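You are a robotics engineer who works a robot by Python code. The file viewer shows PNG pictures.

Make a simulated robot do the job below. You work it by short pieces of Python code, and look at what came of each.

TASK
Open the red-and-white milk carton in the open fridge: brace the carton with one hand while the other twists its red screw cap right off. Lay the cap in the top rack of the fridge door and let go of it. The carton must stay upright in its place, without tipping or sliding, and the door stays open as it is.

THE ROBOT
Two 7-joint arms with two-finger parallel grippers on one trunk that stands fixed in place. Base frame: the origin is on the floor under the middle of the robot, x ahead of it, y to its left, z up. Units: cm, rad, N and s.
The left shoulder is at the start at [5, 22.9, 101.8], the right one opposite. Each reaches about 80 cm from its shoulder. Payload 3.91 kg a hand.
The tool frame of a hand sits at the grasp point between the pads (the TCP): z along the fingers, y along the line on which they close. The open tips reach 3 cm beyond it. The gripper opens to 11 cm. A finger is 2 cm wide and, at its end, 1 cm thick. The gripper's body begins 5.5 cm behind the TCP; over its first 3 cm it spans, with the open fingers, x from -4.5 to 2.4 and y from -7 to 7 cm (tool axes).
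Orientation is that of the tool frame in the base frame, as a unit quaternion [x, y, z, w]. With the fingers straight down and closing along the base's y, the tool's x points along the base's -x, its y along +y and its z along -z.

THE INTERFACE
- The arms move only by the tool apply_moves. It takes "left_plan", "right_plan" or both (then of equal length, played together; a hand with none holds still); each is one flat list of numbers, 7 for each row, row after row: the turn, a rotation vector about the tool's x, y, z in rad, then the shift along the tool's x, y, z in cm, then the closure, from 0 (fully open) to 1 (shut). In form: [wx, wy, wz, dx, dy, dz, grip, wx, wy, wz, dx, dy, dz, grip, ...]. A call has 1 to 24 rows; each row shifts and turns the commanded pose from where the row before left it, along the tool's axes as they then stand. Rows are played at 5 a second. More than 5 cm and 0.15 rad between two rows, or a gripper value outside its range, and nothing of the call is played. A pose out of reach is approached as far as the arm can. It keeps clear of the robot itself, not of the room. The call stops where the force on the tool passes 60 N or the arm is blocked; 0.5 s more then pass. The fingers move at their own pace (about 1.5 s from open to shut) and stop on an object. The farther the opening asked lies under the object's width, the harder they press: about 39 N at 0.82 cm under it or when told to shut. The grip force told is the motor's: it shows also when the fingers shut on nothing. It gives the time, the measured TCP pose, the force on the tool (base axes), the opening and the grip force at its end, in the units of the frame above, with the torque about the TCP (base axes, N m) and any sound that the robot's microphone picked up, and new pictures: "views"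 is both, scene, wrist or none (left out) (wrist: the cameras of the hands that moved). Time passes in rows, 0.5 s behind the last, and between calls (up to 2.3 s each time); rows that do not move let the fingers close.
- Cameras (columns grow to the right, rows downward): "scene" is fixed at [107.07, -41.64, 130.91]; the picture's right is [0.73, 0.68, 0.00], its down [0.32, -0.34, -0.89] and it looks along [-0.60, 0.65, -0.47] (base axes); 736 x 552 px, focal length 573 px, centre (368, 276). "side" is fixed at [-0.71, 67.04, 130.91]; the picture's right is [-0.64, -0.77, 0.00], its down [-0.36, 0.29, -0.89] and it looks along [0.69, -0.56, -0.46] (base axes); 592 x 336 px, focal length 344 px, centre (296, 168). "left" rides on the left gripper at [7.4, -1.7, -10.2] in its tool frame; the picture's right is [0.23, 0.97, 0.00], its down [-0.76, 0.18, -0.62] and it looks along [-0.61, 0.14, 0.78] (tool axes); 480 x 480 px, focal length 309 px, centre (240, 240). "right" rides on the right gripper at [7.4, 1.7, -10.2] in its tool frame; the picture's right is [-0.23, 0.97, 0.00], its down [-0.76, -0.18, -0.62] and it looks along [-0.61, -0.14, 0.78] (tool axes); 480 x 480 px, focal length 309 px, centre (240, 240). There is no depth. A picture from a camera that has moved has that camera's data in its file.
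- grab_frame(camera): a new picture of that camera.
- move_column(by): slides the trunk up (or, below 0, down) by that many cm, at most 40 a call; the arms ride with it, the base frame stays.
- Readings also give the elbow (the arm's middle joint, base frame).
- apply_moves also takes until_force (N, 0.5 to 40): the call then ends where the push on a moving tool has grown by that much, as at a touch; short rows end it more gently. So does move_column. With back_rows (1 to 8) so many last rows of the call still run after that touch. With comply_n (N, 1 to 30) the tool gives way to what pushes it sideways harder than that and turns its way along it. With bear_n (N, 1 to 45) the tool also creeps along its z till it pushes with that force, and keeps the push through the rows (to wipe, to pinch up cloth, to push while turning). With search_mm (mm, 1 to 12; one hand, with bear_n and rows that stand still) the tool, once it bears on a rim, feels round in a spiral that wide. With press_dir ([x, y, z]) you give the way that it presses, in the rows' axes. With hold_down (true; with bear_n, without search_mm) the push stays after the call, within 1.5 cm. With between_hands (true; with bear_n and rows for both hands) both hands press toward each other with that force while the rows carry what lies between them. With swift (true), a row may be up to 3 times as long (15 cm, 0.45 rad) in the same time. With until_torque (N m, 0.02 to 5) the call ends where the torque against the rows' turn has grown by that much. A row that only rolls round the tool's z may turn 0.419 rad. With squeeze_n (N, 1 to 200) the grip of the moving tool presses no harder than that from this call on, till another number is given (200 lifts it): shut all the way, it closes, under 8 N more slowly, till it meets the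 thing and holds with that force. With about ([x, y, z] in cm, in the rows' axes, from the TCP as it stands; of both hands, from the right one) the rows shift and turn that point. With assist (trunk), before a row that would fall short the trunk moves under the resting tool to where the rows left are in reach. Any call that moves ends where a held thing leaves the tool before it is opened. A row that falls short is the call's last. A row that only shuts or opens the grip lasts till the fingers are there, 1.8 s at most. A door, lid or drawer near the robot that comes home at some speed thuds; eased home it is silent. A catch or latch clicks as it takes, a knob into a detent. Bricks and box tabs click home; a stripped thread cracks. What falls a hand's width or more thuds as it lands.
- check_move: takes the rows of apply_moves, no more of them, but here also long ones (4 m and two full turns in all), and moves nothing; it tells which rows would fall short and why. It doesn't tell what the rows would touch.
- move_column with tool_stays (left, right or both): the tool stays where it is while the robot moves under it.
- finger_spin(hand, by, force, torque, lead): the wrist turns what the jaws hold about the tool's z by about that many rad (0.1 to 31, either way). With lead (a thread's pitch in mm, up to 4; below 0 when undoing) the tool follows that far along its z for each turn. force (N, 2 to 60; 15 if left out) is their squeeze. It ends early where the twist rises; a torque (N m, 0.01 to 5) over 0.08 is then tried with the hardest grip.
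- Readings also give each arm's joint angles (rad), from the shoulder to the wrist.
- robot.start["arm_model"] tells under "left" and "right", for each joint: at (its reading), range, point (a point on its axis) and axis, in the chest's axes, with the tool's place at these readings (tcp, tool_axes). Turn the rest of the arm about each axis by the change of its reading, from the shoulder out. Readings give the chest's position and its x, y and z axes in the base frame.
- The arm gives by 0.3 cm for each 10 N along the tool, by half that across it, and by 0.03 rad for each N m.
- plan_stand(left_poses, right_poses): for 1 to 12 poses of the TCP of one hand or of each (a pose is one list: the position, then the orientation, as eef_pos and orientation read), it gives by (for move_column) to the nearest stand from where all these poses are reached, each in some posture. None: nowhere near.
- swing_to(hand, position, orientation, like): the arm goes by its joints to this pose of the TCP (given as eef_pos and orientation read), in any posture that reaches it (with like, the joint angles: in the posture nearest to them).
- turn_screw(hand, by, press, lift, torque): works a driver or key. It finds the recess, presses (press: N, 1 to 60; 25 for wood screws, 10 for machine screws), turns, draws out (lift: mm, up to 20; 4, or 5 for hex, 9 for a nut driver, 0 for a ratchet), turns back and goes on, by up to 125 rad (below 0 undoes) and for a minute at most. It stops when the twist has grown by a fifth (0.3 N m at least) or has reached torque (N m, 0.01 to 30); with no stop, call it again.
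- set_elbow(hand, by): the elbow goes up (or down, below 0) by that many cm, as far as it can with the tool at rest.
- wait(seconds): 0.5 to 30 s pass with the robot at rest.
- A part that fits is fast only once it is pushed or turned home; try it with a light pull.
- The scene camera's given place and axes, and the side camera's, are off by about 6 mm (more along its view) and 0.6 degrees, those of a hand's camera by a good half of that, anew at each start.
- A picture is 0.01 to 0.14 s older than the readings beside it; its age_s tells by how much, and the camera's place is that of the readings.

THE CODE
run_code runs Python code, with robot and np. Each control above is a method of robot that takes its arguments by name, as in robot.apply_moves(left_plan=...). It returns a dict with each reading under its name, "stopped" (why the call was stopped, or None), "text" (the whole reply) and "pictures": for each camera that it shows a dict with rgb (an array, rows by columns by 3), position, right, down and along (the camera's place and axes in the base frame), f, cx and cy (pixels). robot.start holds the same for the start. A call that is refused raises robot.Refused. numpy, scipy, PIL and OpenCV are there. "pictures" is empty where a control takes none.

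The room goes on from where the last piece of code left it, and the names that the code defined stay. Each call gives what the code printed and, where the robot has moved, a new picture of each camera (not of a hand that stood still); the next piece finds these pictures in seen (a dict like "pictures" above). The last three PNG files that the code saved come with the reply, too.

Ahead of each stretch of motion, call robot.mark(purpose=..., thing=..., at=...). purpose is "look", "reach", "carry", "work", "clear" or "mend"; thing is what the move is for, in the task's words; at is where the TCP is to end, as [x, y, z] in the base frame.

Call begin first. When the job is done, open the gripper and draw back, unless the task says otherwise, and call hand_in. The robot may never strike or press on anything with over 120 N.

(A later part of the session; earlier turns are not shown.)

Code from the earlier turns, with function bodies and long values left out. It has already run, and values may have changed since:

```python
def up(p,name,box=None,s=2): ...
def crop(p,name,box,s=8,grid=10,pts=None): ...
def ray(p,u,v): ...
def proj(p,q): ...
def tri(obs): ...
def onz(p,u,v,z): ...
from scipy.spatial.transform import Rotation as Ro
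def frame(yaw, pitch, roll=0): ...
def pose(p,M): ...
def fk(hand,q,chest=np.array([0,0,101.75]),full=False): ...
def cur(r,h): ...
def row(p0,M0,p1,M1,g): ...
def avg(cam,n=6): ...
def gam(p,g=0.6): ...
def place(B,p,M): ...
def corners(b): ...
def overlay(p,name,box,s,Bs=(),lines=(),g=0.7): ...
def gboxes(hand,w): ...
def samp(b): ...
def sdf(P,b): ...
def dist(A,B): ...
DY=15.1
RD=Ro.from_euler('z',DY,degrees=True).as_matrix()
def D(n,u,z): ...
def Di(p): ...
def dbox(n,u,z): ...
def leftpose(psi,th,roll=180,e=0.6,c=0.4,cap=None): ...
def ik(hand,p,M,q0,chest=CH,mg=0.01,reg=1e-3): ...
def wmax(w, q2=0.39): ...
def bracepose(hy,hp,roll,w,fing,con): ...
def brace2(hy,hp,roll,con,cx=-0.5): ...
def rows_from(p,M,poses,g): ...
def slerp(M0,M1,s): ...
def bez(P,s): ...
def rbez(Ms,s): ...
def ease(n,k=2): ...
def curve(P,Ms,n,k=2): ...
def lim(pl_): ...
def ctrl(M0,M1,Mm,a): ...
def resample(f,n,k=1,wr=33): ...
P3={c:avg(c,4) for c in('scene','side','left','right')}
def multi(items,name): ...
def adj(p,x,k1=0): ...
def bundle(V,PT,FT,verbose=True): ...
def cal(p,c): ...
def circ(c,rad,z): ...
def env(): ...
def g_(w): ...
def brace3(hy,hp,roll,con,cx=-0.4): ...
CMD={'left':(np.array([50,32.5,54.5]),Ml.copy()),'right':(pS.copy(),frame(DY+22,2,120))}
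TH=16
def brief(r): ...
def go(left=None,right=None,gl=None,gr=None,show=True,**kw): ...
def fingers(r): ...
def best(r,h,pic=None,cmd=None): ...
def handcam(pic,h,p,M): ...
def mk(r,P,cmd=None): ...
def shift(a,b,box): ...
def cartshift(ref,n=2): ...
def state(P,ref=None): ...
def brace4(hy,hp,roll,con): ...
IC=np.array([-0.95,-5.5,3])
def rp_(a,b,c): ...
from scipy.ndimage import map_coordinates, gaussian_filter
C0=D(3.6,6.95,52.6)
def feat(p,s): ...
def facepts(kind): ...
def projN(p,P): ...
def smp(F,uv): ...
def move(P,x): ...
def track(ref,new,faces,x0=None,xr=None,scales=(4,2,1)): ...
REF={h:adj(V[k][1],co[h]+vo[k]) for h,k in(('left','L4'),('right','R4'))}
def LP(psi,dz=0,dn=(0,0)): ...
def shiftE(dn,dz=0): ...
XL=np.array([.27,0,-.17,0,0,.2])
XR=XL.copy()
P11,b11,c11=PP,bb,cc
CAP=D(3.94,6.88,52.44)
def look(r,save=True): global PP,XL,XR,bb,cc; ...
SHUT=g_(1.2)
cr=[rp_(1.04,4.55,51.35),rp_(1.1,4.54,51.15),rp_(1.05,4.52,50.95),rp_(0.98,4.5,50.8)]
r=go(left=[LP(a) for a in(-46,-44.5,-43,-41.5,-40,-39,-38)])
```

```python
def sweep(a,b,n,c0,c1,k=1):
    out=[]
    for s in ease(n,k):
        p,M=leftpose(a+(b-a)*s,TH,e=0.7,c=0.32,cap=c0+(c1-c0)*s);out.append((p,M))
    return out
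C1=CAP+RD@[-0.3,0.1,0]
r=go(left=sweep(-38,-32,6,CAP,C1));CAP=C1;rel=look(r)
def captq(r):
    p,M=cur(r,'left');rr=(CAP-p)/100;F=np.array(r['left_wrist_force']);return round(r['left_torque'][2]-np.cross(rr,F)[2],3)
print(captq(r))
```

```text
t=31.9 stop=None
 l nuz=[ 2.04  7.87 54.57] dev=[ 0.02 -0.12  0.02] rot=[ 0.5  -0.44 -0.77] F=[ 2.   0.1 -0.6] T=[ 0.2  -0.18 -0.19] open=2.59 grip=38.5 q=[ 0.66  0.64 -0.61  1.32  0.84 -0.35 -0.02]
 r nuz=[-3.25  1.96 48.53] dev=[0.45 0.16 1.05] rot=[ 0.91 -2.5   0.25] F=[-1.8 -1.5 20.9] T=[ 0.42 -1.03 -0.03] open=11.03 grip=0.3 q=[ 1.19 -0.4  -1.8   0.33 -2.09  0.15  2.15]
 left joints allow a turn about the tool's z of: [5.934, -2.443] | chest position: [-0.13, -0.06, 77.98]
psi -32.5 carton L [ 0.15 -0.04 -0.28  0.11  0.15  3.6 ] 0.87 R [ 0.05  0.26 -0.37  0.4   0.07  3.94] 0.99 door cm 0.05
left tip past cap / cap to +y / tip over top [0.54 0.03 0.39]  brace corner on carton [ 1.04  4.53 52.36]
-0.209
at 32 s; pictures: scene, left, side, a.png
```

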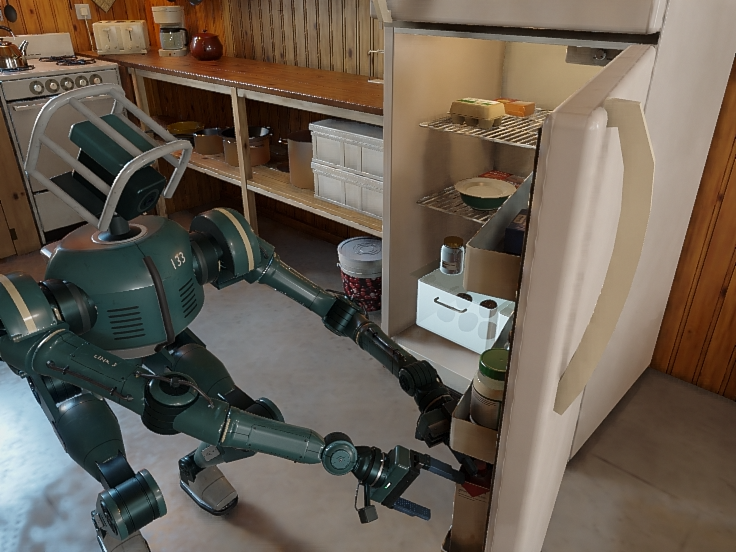

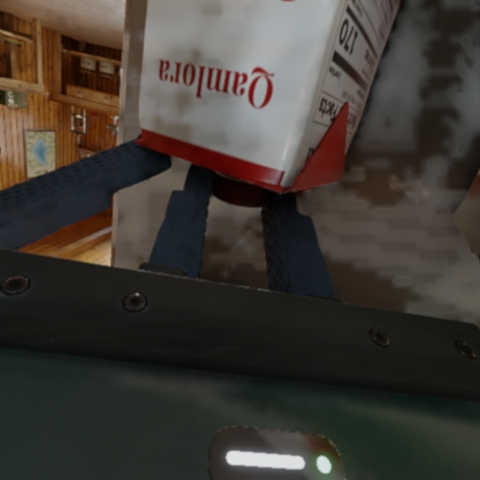

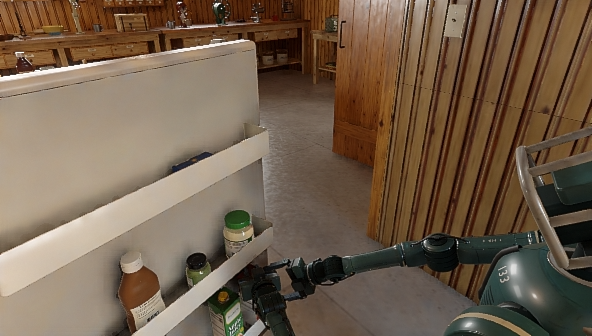

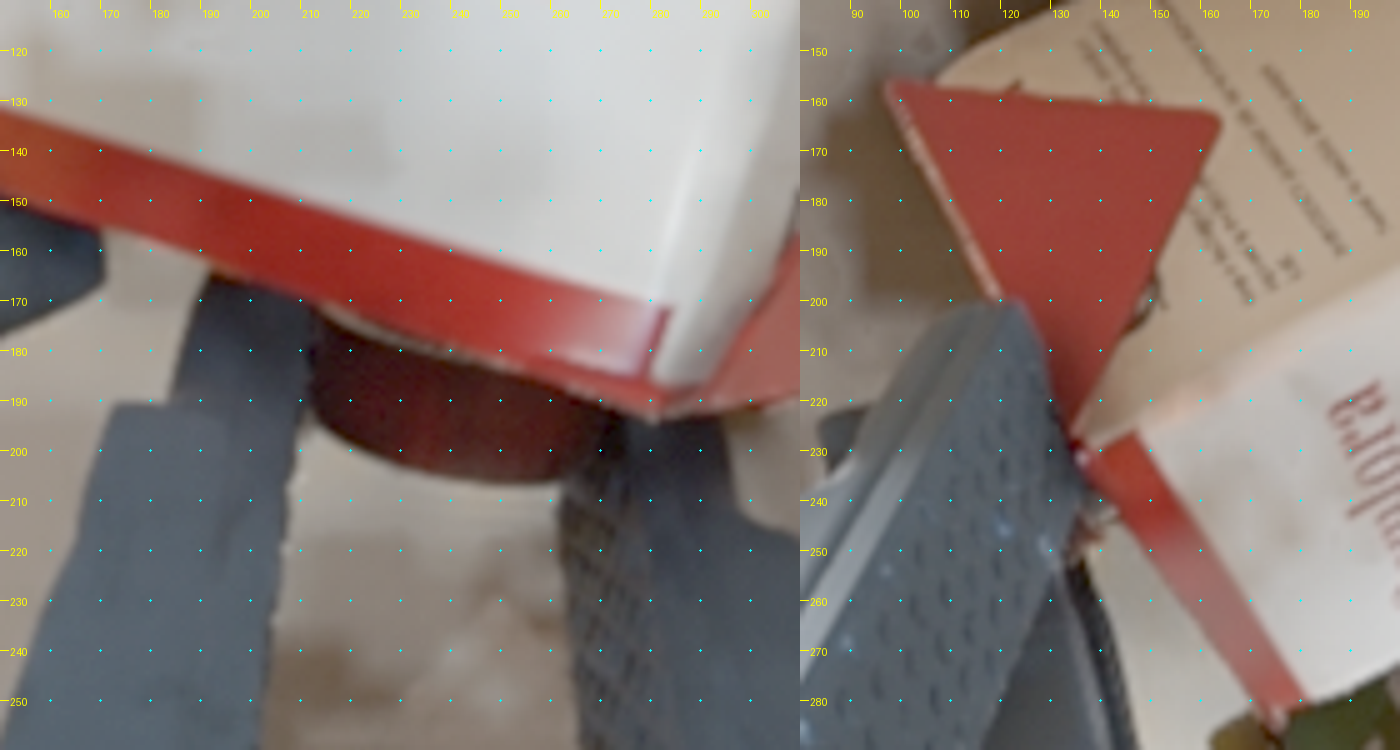

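```python
r13=r;P13,b13,c13=PP,bb,cc
GR=place(gboxes('right',11),*cur(bb,'right'));off=cur(bb,'left')[0]-CMD['left'][0];print(RD.T@off,Di(CAP))
for psi in(-47,-40,-32,-25,-20,-15):
    p,M=LP(psi);print(psi,dist(place(gboxes('left',2.6),p+off,M),GR),dist(place(gboxes('left',3.15),p+off,M),GR))
for psi in(-47,-50,-53,-56):
    p,M=LP(psi);Ej=shiftE(0.05,-0.1);print(psi,dist(place(gboxes('left',3.15),p+off,M),Ej),dist(place(gboxes('left',3.15),p+off,M),{k:v for k,v in Ej.items() if k!='jcap'}))
pl8=avg('left',10)
def stretch(p,lo,hi):
    q=dict(p);q['rgb']=(np.clip((p['rgb'].astype(float)-lo)/(hi-lo),0,1)*255).astype(np.uint8);return q
multi([(stretch(P11['left'],0,45),(200,160,280,215),9),(stretch(pl8,0,45),(200,160,280,215),9)],'a.png')
overlay(cal(cc['left'],'left'),'b.png',(100,110,310,260),6,fingers(bb),[],0.5)
overlay(cal(PP['scene'],'scene'),'c.png',(425,440,505,510),14,[],[],0.45)
```

```text
[ 0.01 -0.05 -0.07] [ 3.64  6.98 52.44]
-47 (0.6, 'tip-', 'tip-') (0.32, 'tip-', 'tip-')
-40 (0.61, 'tip-', 'tip-') (0.33, 'tip-', 'tip-')
-32 (0.58, 'tip-', 'tip-') (0.33, 'tip-', 'tip-')
-25 (0.54, 'tip-', 'tip-') (0.33, 'tip-', 'tip-')
-20 (0.51, 'tip-', 'tip-') (0.31, 'fin-', 'tip-')
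-15 (0.31, 'fin-', 'tip-') (0.16, 'fin-', 'tip-')
-47 (0.72, 'body', 'jcap') (1.13, 'body', 'juice')
-50 (0.27, 'body', 'jcap') (1.06, 'box', 'mid2')
-53 (0.14, 'body', 'jcap') (0.89, 'box', 'mid2')
-56 (0.13, 'body', 'jcap') (0.72, 'box', 'mid2')
at 32 s; pictures: a.png, b.png, c.png
```

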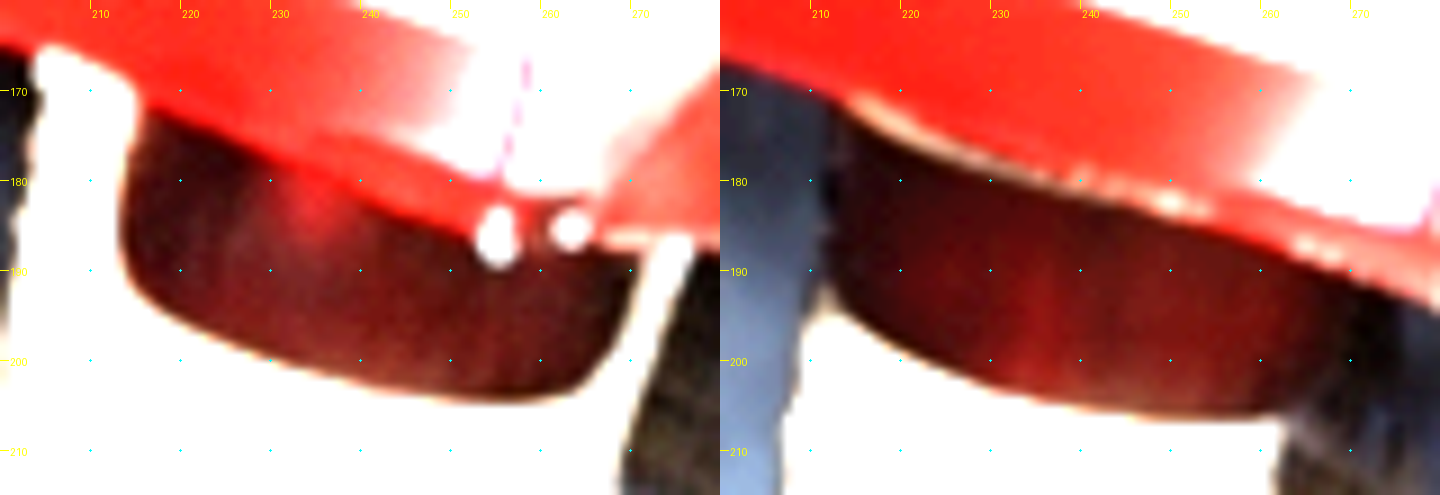

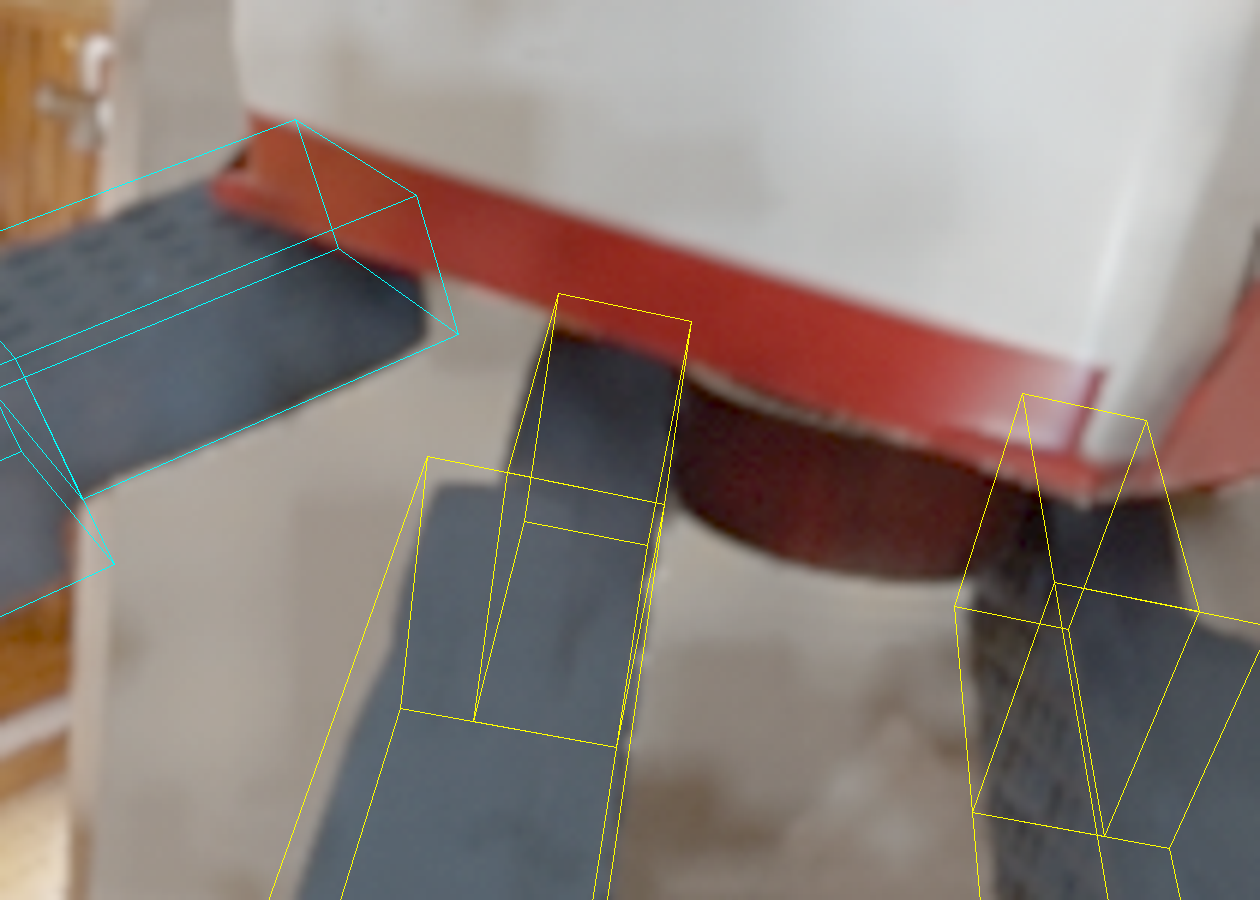

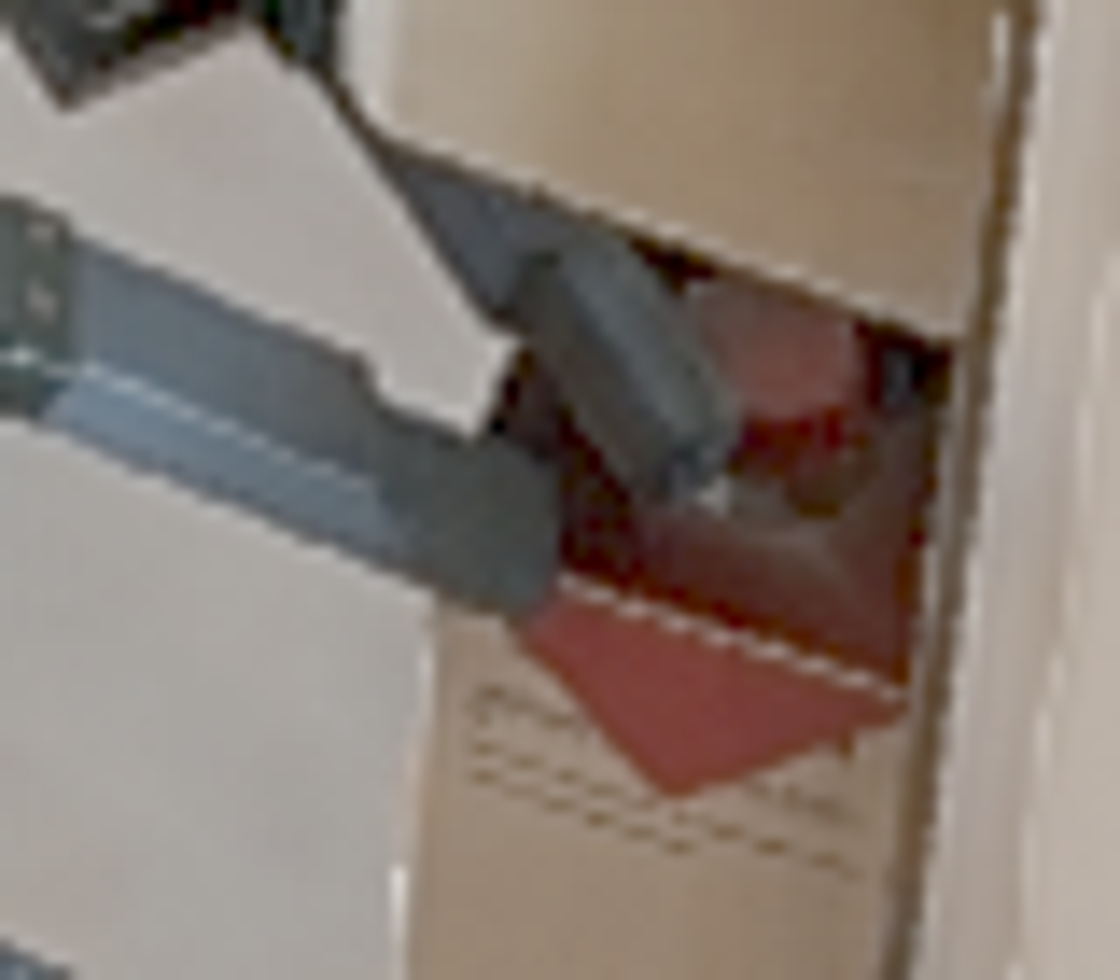

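```python
C1=CAP+RD@[0.05,0.0,0.01]
r=go(left=sweep(-32,-17,7,CAP,C1));CAP=C1;rel=look(r);print(captq(r))
overlay(cal(cc['left'],'left'),'b.png',(60,110,310,290),5,[],[],0.5)
```

```text
t=33.6 stop=None
 l nuz=[ 1.85  7.59 54.51] dev=[-0.01  0.05 -0.05] rot=[ 0.54 -0.39 -0.64] F=[1.7 1.4 0.1] T=[ 0.26 -0.07 -0.06] open=2.59 grip=38.7 q=[ 0.52  0.34 -0.26  1.41  0.16 -0.56  0.27]
 r nuz=[-3.25  1.95 48.53] dev=[0.44 0.15 1.05] rot=[ 1.09 -2.44  0.24] F=[-1.9 -1.3 21. ] T=[ 0.44 -0.99 -0.03] open=11.03 grip=0.5 q=[ 1.19 -0.4  -1.8   0.33 -2.09  0.15  2.15]
 left joints allow a turn about the tool's z of: [5.585, -0.873] | chest position: [-0.13, -0.07, 77.98]
psi -17.5 carton L [ 0.27  0.04 -0.35 -0.17  1.15  2.18] 0.81 R [ 0.12  0.29 -0.34  0.35  0.    4.01] 0.98 door cm 0.12
left tip past cap / cap to +y / tip over top [ 0.47 -0.01  0.46]  brace corner on carton [ 0.97  4.49 52.35]
-0.096
at 34 s; pictures: scene, left, side, a.png, b.png
```

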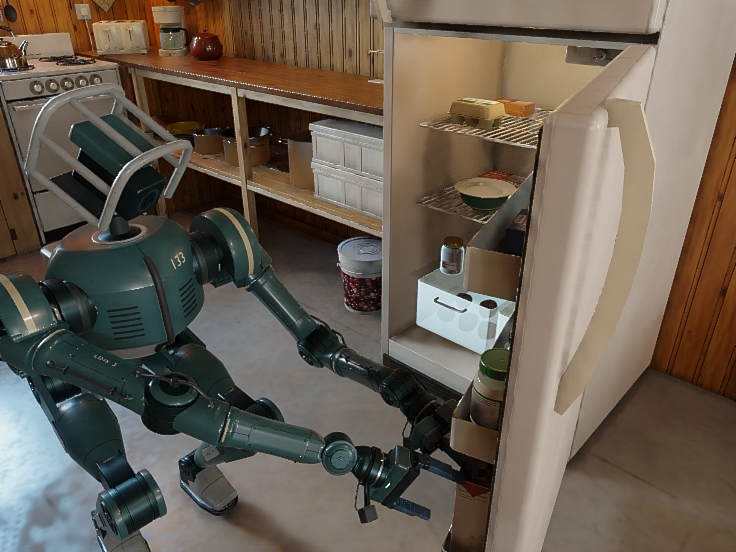

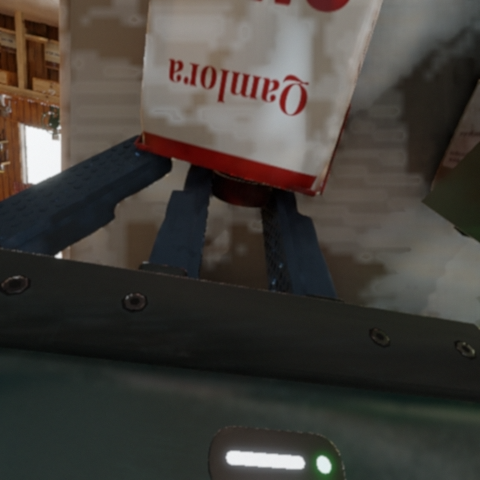

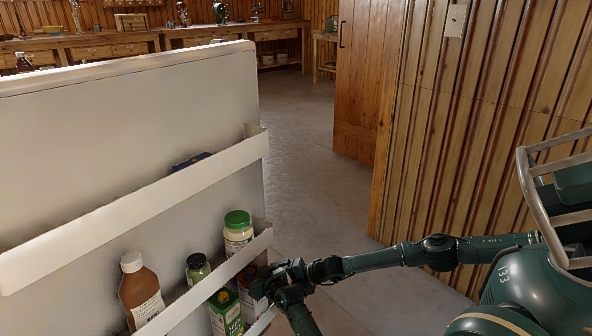

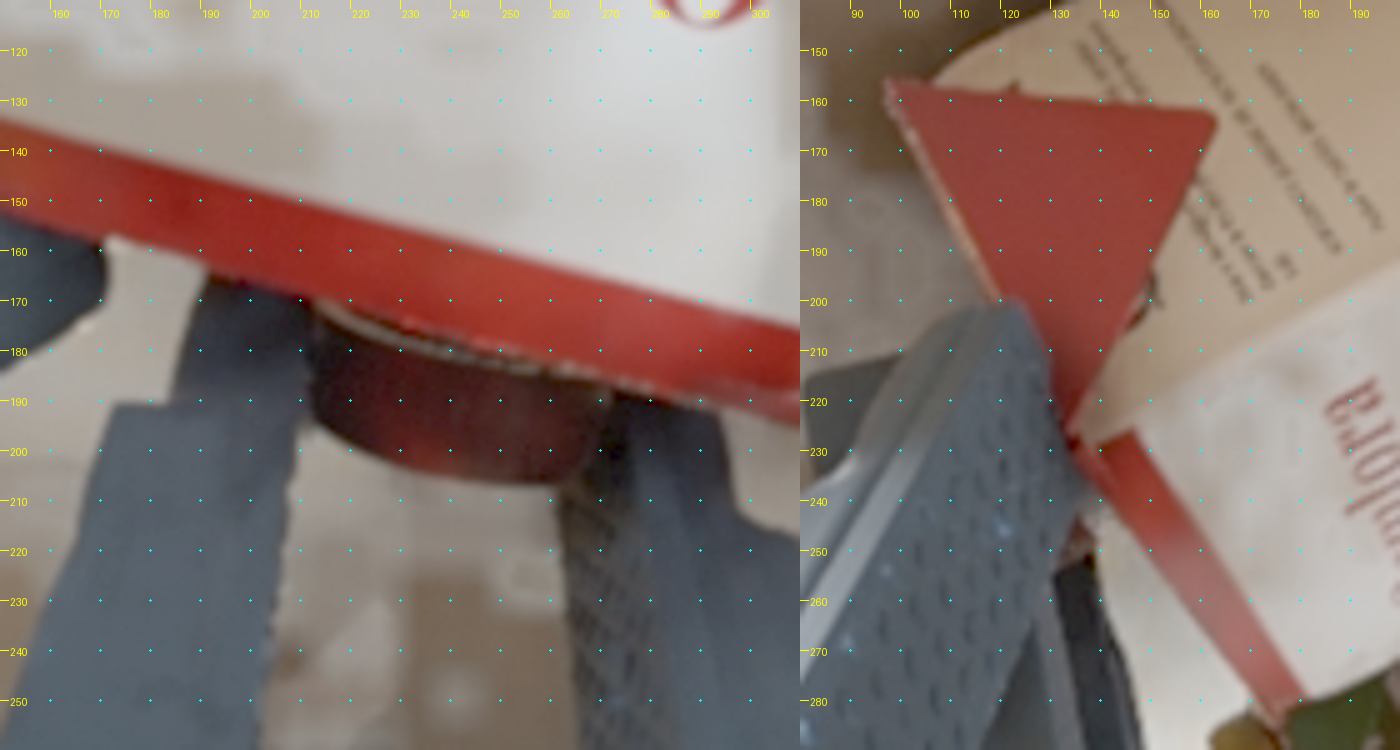

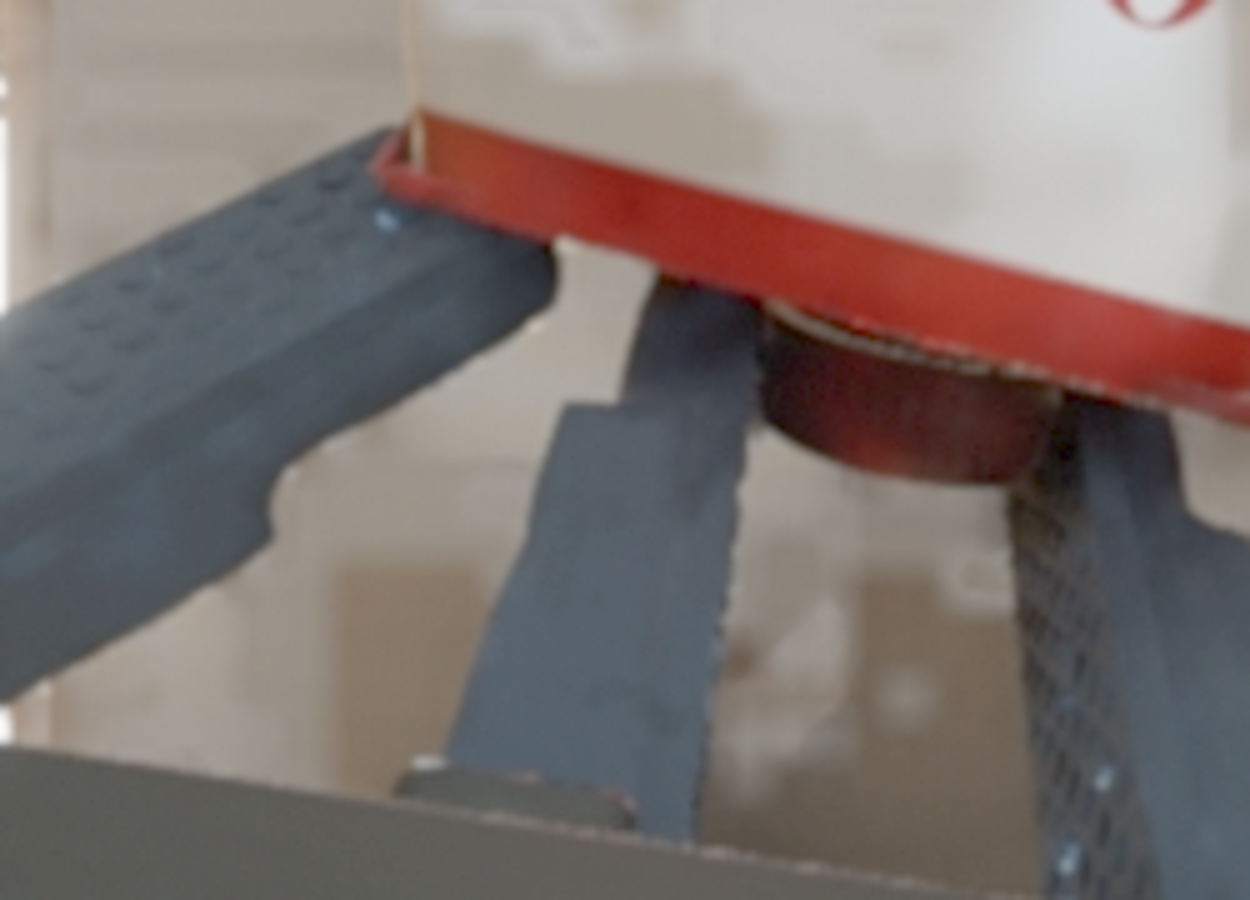

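```python
OPEN=g_(3.2)
C1=CAP+[0,0,0.08]
r=go(left=sweep(-17,-17,3,CAP,C1),right=[rp_(1.02,4.54,51.05),rp_(1.07,4.59,51.35),rp_(1.1,4.62,51.52)]);CAP=C1
r=go(left=[LP(-17)]+sweep(-17,-47,7,CAP,CAP),gl=OPEN);rel=look(r)
```

```text
t=34.5 stop=None
 l nuz=[ 1.87  7.58 54.56] dev=[ 0.01  0.05 -0.08] rot=[ 0.47 -0.37 -0.55] F=[ 1.1  2.4 -0.1] T=[ 0.27 -0.12 -0.03] open=2.59 grip=39.4 q=[ 0.52  0.34 -0.26  1.41  0.15 -0.56  0.27]
 r nuz=[-3.33  2.05 48.8 ] dev=[0.25 0.13 0.6 ] rot=[ 0.49 -1.42  0.07] F=[-0.9  0.2 11.3] T=[ 0.19 -0.55  0.  ] open=11.02 grip=0.3 q=[ 1.21 -0.39 -1.79  0.35 -2.09  0.18  2.17]
 left joints allow a turn about the tool's z of: [5.585, -0.873] | right joints allow a turn about the tool's z of: [1.047, -5.411] | chest position: [-0.1, -0.05, 77.97]
t=37.4 stop=None
 l nuz=[ 2.41  8.4  54.42] dev=[ 0.02  0.03 -0.22] rot=[ 0.35 -0.32 -0.17] F=[ 0.1 -0.   0.7] T=[ 0.02 -0.01  0.01] open=3.23 grip=0.1 q=[ 0.78  0.68 -0.69  1.12  1.86 -0.46 -1.01]
 r nuz=[-3.35  2.07 48.83] dev=[0.23 0.15 0.63] rot=[ 0.49 -1.42  0.07] F=[-1.  -1.5 11.2] T=[ 0.24 -0.58 -0.02] open=11.02 grip=0.4 q=[ 1.21 -0.39 -1.79  0.36 -2.09  0.18  2.17]
 left joints allow a turn about the tool's z of: [1.92, -4.538] | chest position: [-0.09, -0.05, 77.96]
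psi -47.1 carton L [ 0.05  0.15 -0.16 -0.   -0.14  4.06] 0.9 R [ 0.15  0.21 -0.17  0.2  -0.07  3.98] 0.99 door cm 0.15
left tip past cap / cap to +y / tip over top [0.79 0.03 0.16]  brace corner on carton [ 0.98  4.65 52.38]
at 37 s; pictures: scene, left, side, a.png
```

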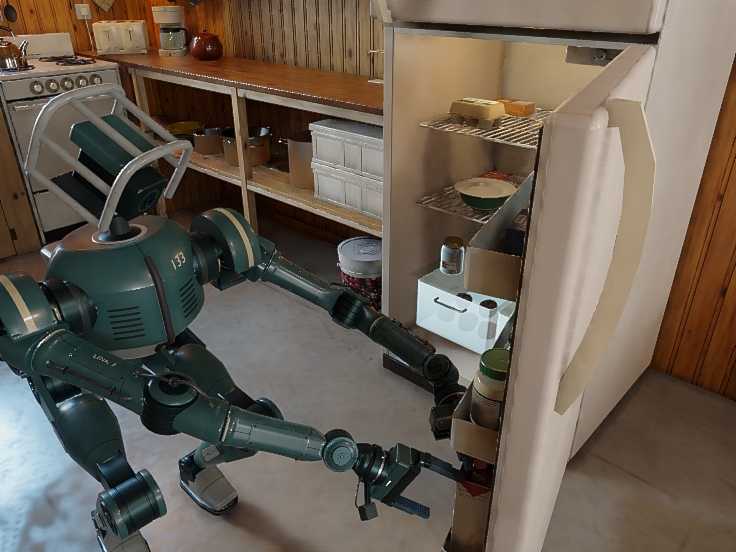

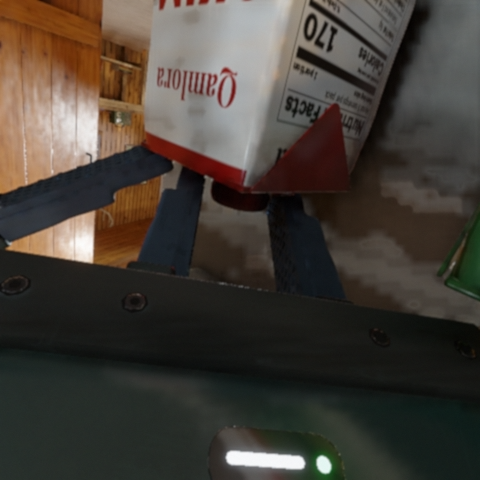

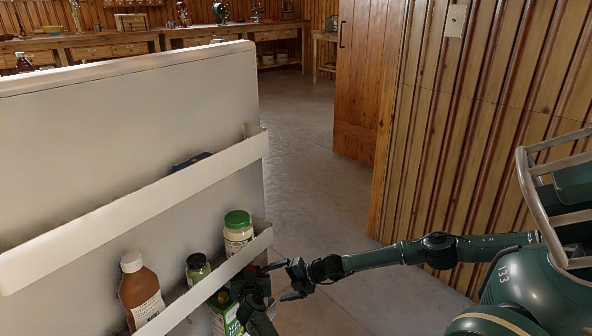

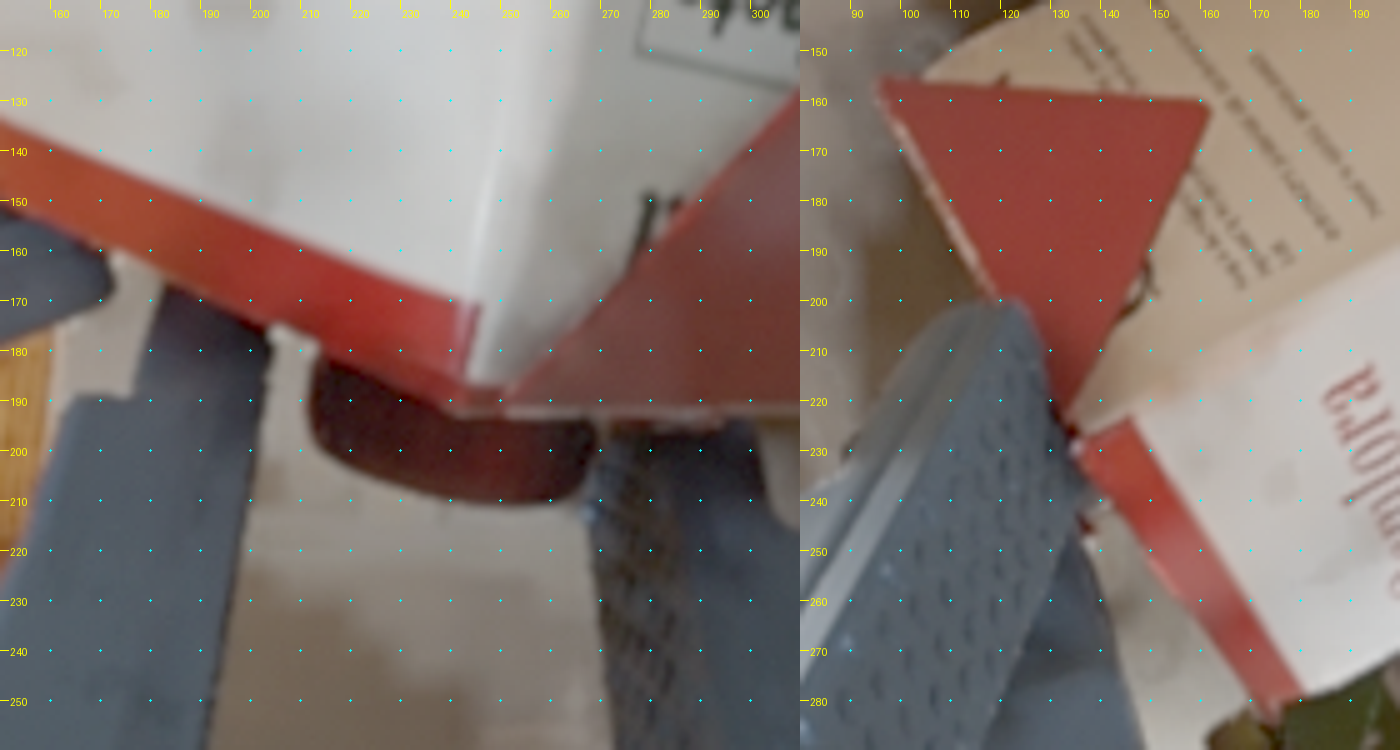

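```python
CAP=CAP+RD@[-0.03,0.0,0.2]
SH=g_(2.15)
C1=CAP+[0,0,0.06]
r=go(left=[LP(-47),LP(-47)]+sweep(-47,-16,8,CAP,C1),gl=[OPEN]+[SH]*9);rel=look(r);print(captq(r))
```

```text
t=39.9 stop=None
 l nuz=[ 1.89  7.46 54.65] dev=[ 0.06 -0.05 -0.25] rot=[ 0.21 -0.12 -0.36] F=[ 0.7  0.4 -0.3] T=[-0.02  0.08  0.02] open=2.64 grip=23.3 q=[ 0.53  0.37 -0.32  1.41  0.1  -0.58  0.39]
 r nuz=[-3.33  2.07 48.83] dev=[0.25 0.14 0.63] rot=[ 0.45 -1.45 -0.07] F=[-0.7  0.1 11.7] T=[ 0.22 -0.62  0.01] open=11.02 grip=0.1 q=[ 1.21 -0.4  -1.79  0.35 -2.09  0.18  2.17]
 left joints allow a turn about the tool's z of: [5.411, -1.047] | chest position: [-0.09, -0.05, 77.98]
psi -16.3 carton L [ 0.3  -0.01 -0.32 -0.12  2.05  1.91] 0.8 R [ 0.07  0.19 -0.2   0.23 -0.01  3.86] 0.98 door cm 0.09
left tip past cap / cap to +y / tip over top [0.47 0.01 0.58]  brace corner on carton [ 1.07  4.66 52.39]
0.009
at 40 s; pictures: scene, left, side, a.png
```

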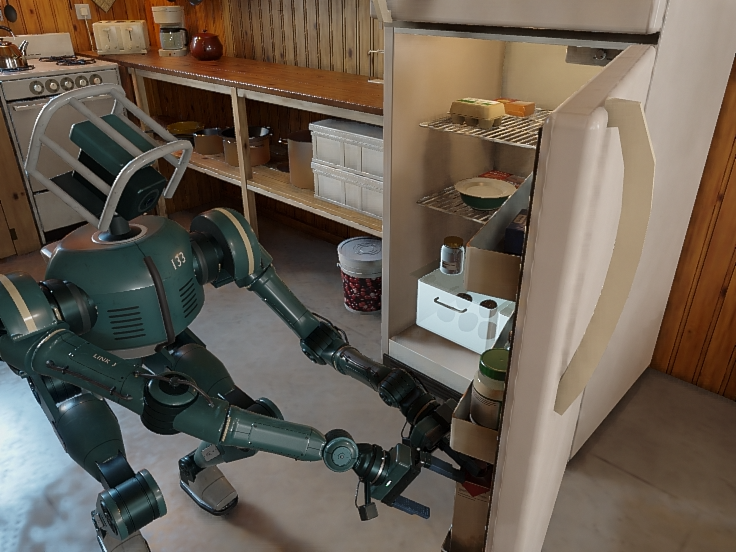

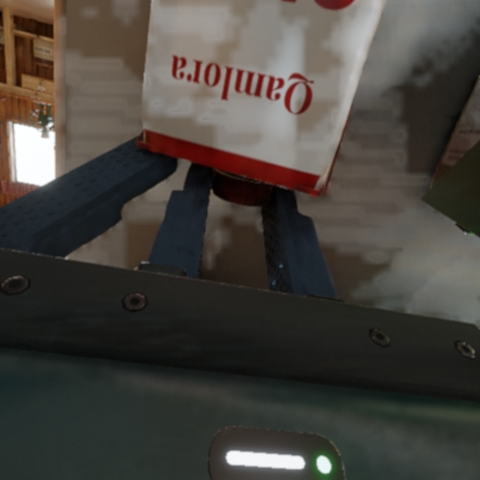

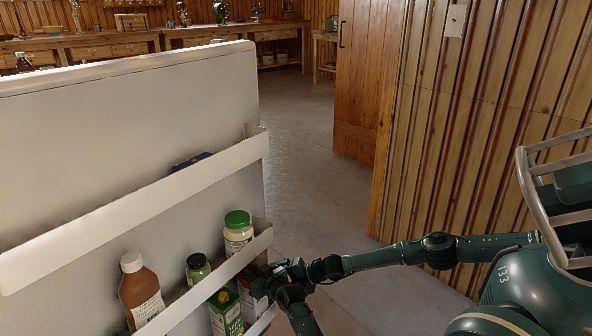

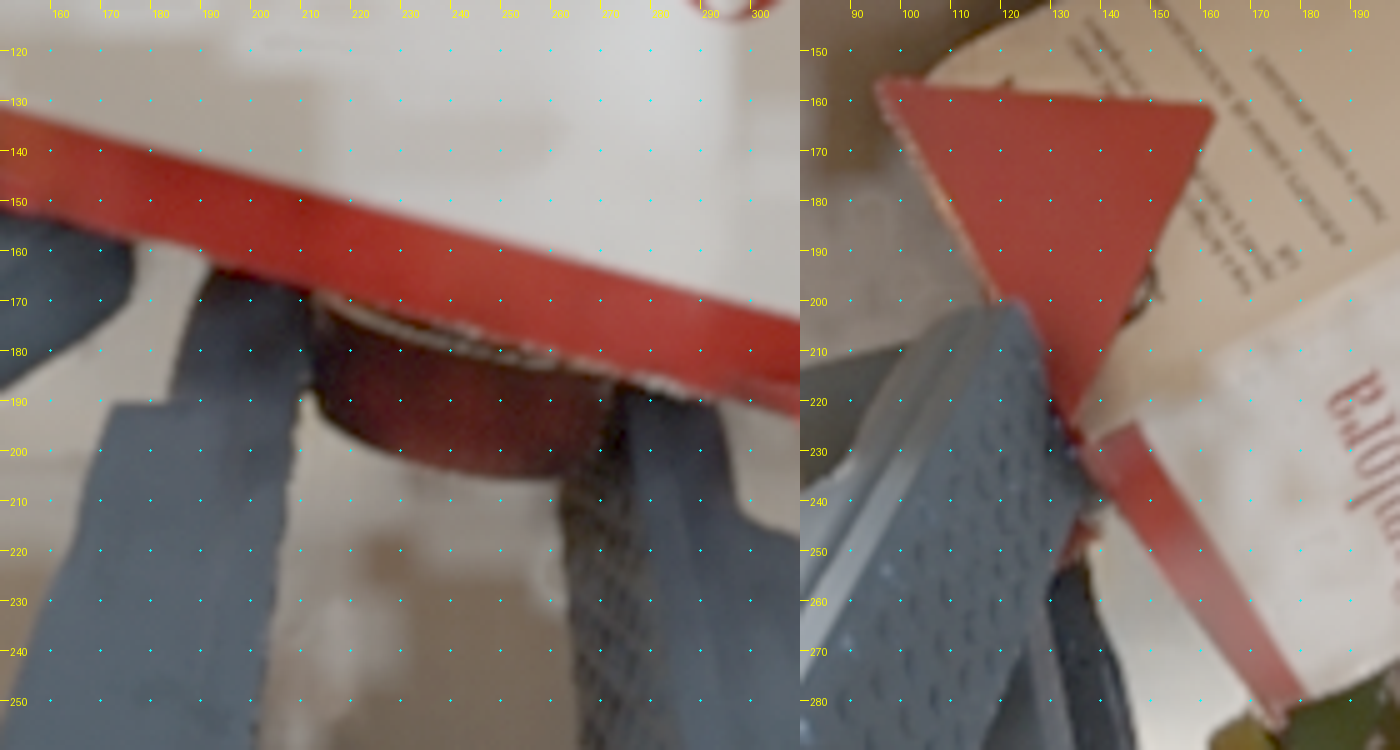

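```python
TOT=57.;HIST=[PP['left']]
def capedge(p):
    g=p['rgb'][:,236:247].astype(float).mean(1);G=g[:,1];R_=g[:,0]
    dG=np.diff(gaussian_filter(G,0.8));i=194+np.argmax(dG[194:235]);w=dG[i-2:i+3];top=(np.arange(i-2,i+3)*w).sum()/w.sum()+1
    j=145+np.argmin(dG[145:172]);w=dG[j-2:j+3];band=(np.arange(j-2,j+3)*w).sum()/w.sum()+1
    return round(top,2),round(band,2),round(top-band,2)
print(capedge(PP['left']))
def quick(r):
    global XR,PP,bb,cc
    PP={c:avg(c,2) for c in('scene','left','right')};bb,cc=mk(r,PP)
    XR,qr=track(REF['right'],cal(cc['right'],'right'),['front','free'],XR,scales=(2,1))
    door=shift(P3['scene'],PP['scene'],(590,90,665,200))[0]*0.105
    pr,Mr=cur(bb,'right');q=Di(Ro.from_rotvec(RD@np.radians(XR[3:])).as_matrix().T@(pr+Mr@IC-C0-RD@XR[:3])+C0)
    FL=RD.T@r['left_wrist_force'];FR=RD.T@r['right_wrist_force']
    print('t',r['time'],'tot',TOT,'stop',r['stopped'],'FL',FL.round(1),'TL',RD.T@r['left_torque'],'open',r['left_opening'],r['left_grip_force'],'FR',FR.round(1),'dev',RD.T@(bb['left_eef_pos']-CMD['left'][0]),'\n    carton',XR,'door %.2f'%door,'brace',q,'cap px',capedge(PP['left']),[l for l in r['text'].split('\n') if 'sound' in l or 'heard' in l or 'click' in l])
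    HIST.append(PP['left'])
    return (not r['stopped']) and abs(door)<0.4 and np.abs(XR[:2]).max()<0.45 and 0<XR[5]<6.5 and FR[2]>7 and np.linalg.norm(FL)<9 and q[0]>0.75 and q[1]>4.3 and q[0]+q[1]<5.95,FL,door
A0,A1=-47,-16
def stroke(lift=0.15,adj_=(0,0,0.025)):
    global CAP,TOT
    p,M=CMD['left'];cnow=CAP+(p-LP(A1)[0]);CAP=CAP+RD@np.array(adj_)
    ps=[(p,M)]+sweep(A1,A0,7,cnow,CAP)+[LP(A0)]+sweep(A0,A1,7,CAP,CAP+[0,0,lift])
    r=go(left=ps,gl=[OPEN]*8+[SH]*8,show=False);TOT+=A1-A0;return r
for i in range(3):
    r=stroke(adj_=(0.03,0.03,0.025) if i==0 else (0,0,0.025));ok,FL,door=quick(r)
    if not ok: break
multi([(gam(HIST[0],0.5),(160,130,300,240),5),(gam(PP['left'],0.5),(160,130,300,240),5)],'a.png')
```

```text
(np.float64(204.95), np.float64(155.75), np.float64(49.2))
t 44.7 tot 88.0 stop None FL [ 1.   1.  -1.2] TL [0.01 0.02 0.  ] open 2.64 23.1 FR [-0.6 -0.3 12.3] dev [ 0.08 -0.01 -0.37] 
    carton [ 0.15  0.22 -0.17  0.27 -0.09  4.28] door 0.19 brace [ 0.96  4.68 52.37] cap px (np.float64(204.95), np.float64(154.84), np.float64(50.11)) []
t 49.4 tot 119.0 stop None FL [ 0.8 -0.8 -5.8] TL [-0.01  0.01 -0.03] open 2.58 22.3 FR [-0.6 -0.2 12.3] dev [ 0.06  0.08 -0.4 ] 
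    carton [ 0.12  0.25 -0.17  0.27 -0.08  4.25] door 0.13 brace [ 1.01  4.66 52.38] cap px (np.float64(205.73), np.float64(154.79), np.float64(50.94)) []
t 54.9 tot 150.0 stop None FL [ 0.1 -0.5 -5.5] TL [-0.11  0.04 -0.04] open 2.58 22.3 FR [-0.4 -1.  12.6] dev [ 0.06  0.06 -0.39] 
    carton [ 0.07  0.21 -0.16  0.37 -0.13  4.32] door 0.09 brace [ 1.06  4.67 52.39] cap px (np.float64(206.8), np.float64(154.21), np.float64(52.59)) []
at 55 s; pictures: scene, side, a.png
```

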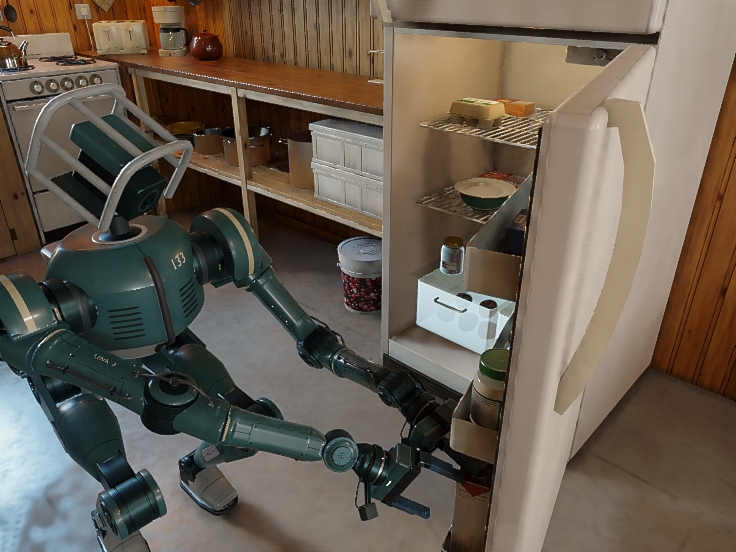

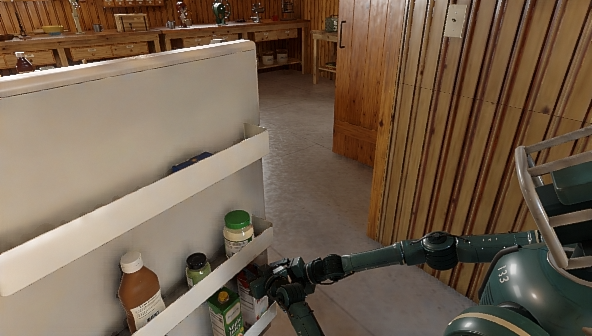

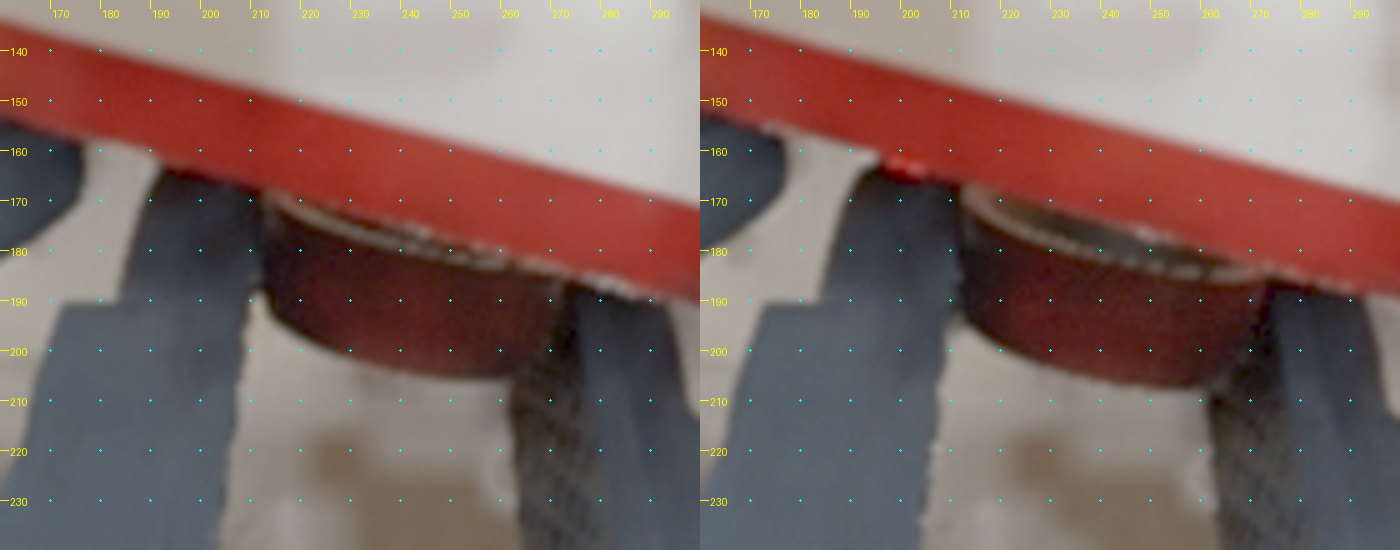

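```python
for i in range(5):
    r=stroke(adj_=(0,0,0.035));ok,FL,door=quick(r)
    if not ok or FL[2]>-2: break
multi([(gam(HIST[3],0.5),(160,130,300,240),5),(gam(PP['left'],0.5),(160,130,300,240),5)],'a.png')
print(r['text'])
```

```text
t 59.9 tot 181.0 stop None FL [-0.8  1.3 -3.3] TL [-0.02  0.06 -0.01] open 2.62 22.6 FR [-0.2 -0.  12.1] dev [ 0.05  0.07 -0.35] 
    carton [ 0.18  0.23 -0.17  0.32 -0.04  4.49] door 0.19 brace [ 0.94  4.67 52.37] cap px (np.float64(204.23), np.float64(150.8), np.float64(53.43)) []
t 64.9 tot 212.0 stop None FL [-0.   0.7  0.3] TL [-0.   -0.01  0.  ] open 2.62 23.1 FR [ 0.6  1.2 12. ] dev [-0.05  0.06 -0.36] 
    carton [ 0.17  0.2  -0.18  0.34 -0.11  4.58] door 0.21 brace [ 0.92  4.73 52.38] cap px (np.float64(203.71), np.float64(149.19), np.float64(54.52)) []
time: 64.9
left_eef_pos: [68.42, 27.09, 54.77]
left_orientation: [0.009, 0.798, -0.003, 0.602]
left_wrist_force: [-0.2, 0.7, 0.3]
left_torque: [0.0, -0.01, 0.0]
left_opening: 2.62
left_grip_force: 23.1
left_joint angles: [0.522, 0.349, -0.286, 1.422, 0.099, -0.588, 0.354]
left_elbow: [21.17, 33.18, 53.59]
right_eef_pos: [64.82, 20.46, 48.82]
right_orientation: [0.763, -0.395, 0.195, -0.472]
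right_wrist_force: [0.3, 1.3, 12.0]
right_torque: [0.37, -0.48, 0.0]
right_opening: 11.02
right_grip_force: 0.5
right_joint angles: [1.21, -0.396, -1.798, 0.354, -2.091, 0.182, 2.175]
right_elbow: [31.03, -9.27, 67.94]
left joints allow a turn about the tool's z of: [5.411, -0.873]
trunk travel left (down, up): [0.0, 50.3]
chest position: [-0.09, -0.05, 77.97]
chest axes: [[1.0, 0.0, 0.0013], [0.0, 1.0, 0.0004], [-0.0013, -0.0004, 1.0]]
at 65 s; pictures: scene, side, a.png
```

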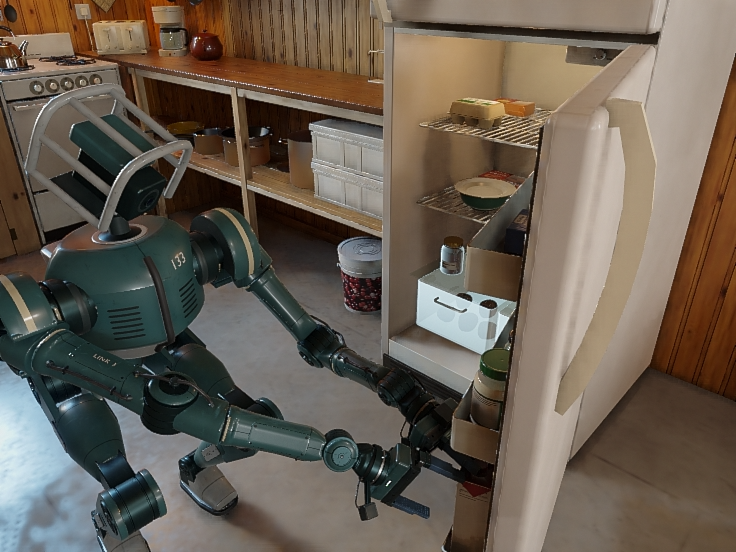

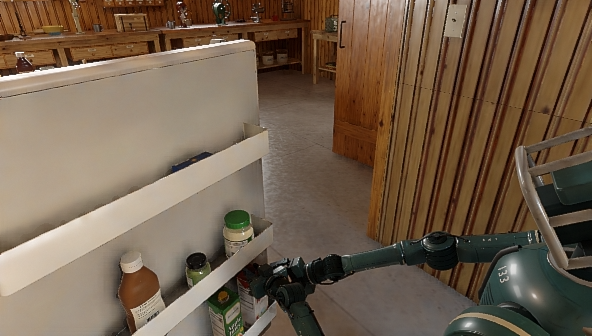

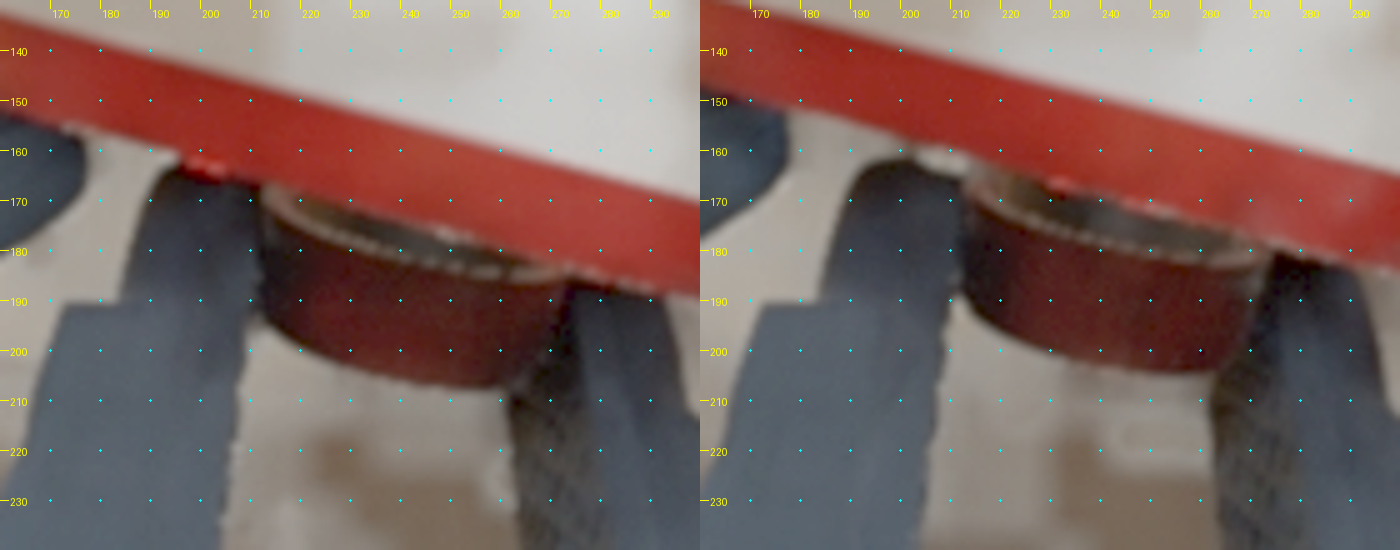

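```python
p,M=CMD['left'];r=go(left=[(p+[0,0,0.1],M),(p+[0,0,0.2],M)],show=False);ok,FL,door=quick(r)
```

```text
t 65.6 tot 212.0 stop None FL [ 0.8  1.3 -3.1] TL [ 0.03 -0.01  0.03] open 2.62 22.7 FR [-0.  -0.5 12. ] dev [-0.03  0.04 -0.55] 
    carton [ 0.17  0.17 -0.2   0.39 -0.06  4.56] door 0.17 brace [ 0.93  4.73 52.38] cap px (np.float64(203.7), np.float64(148.97), np.float64(54.74)) []
at 66 s; pictures: scene, side
```

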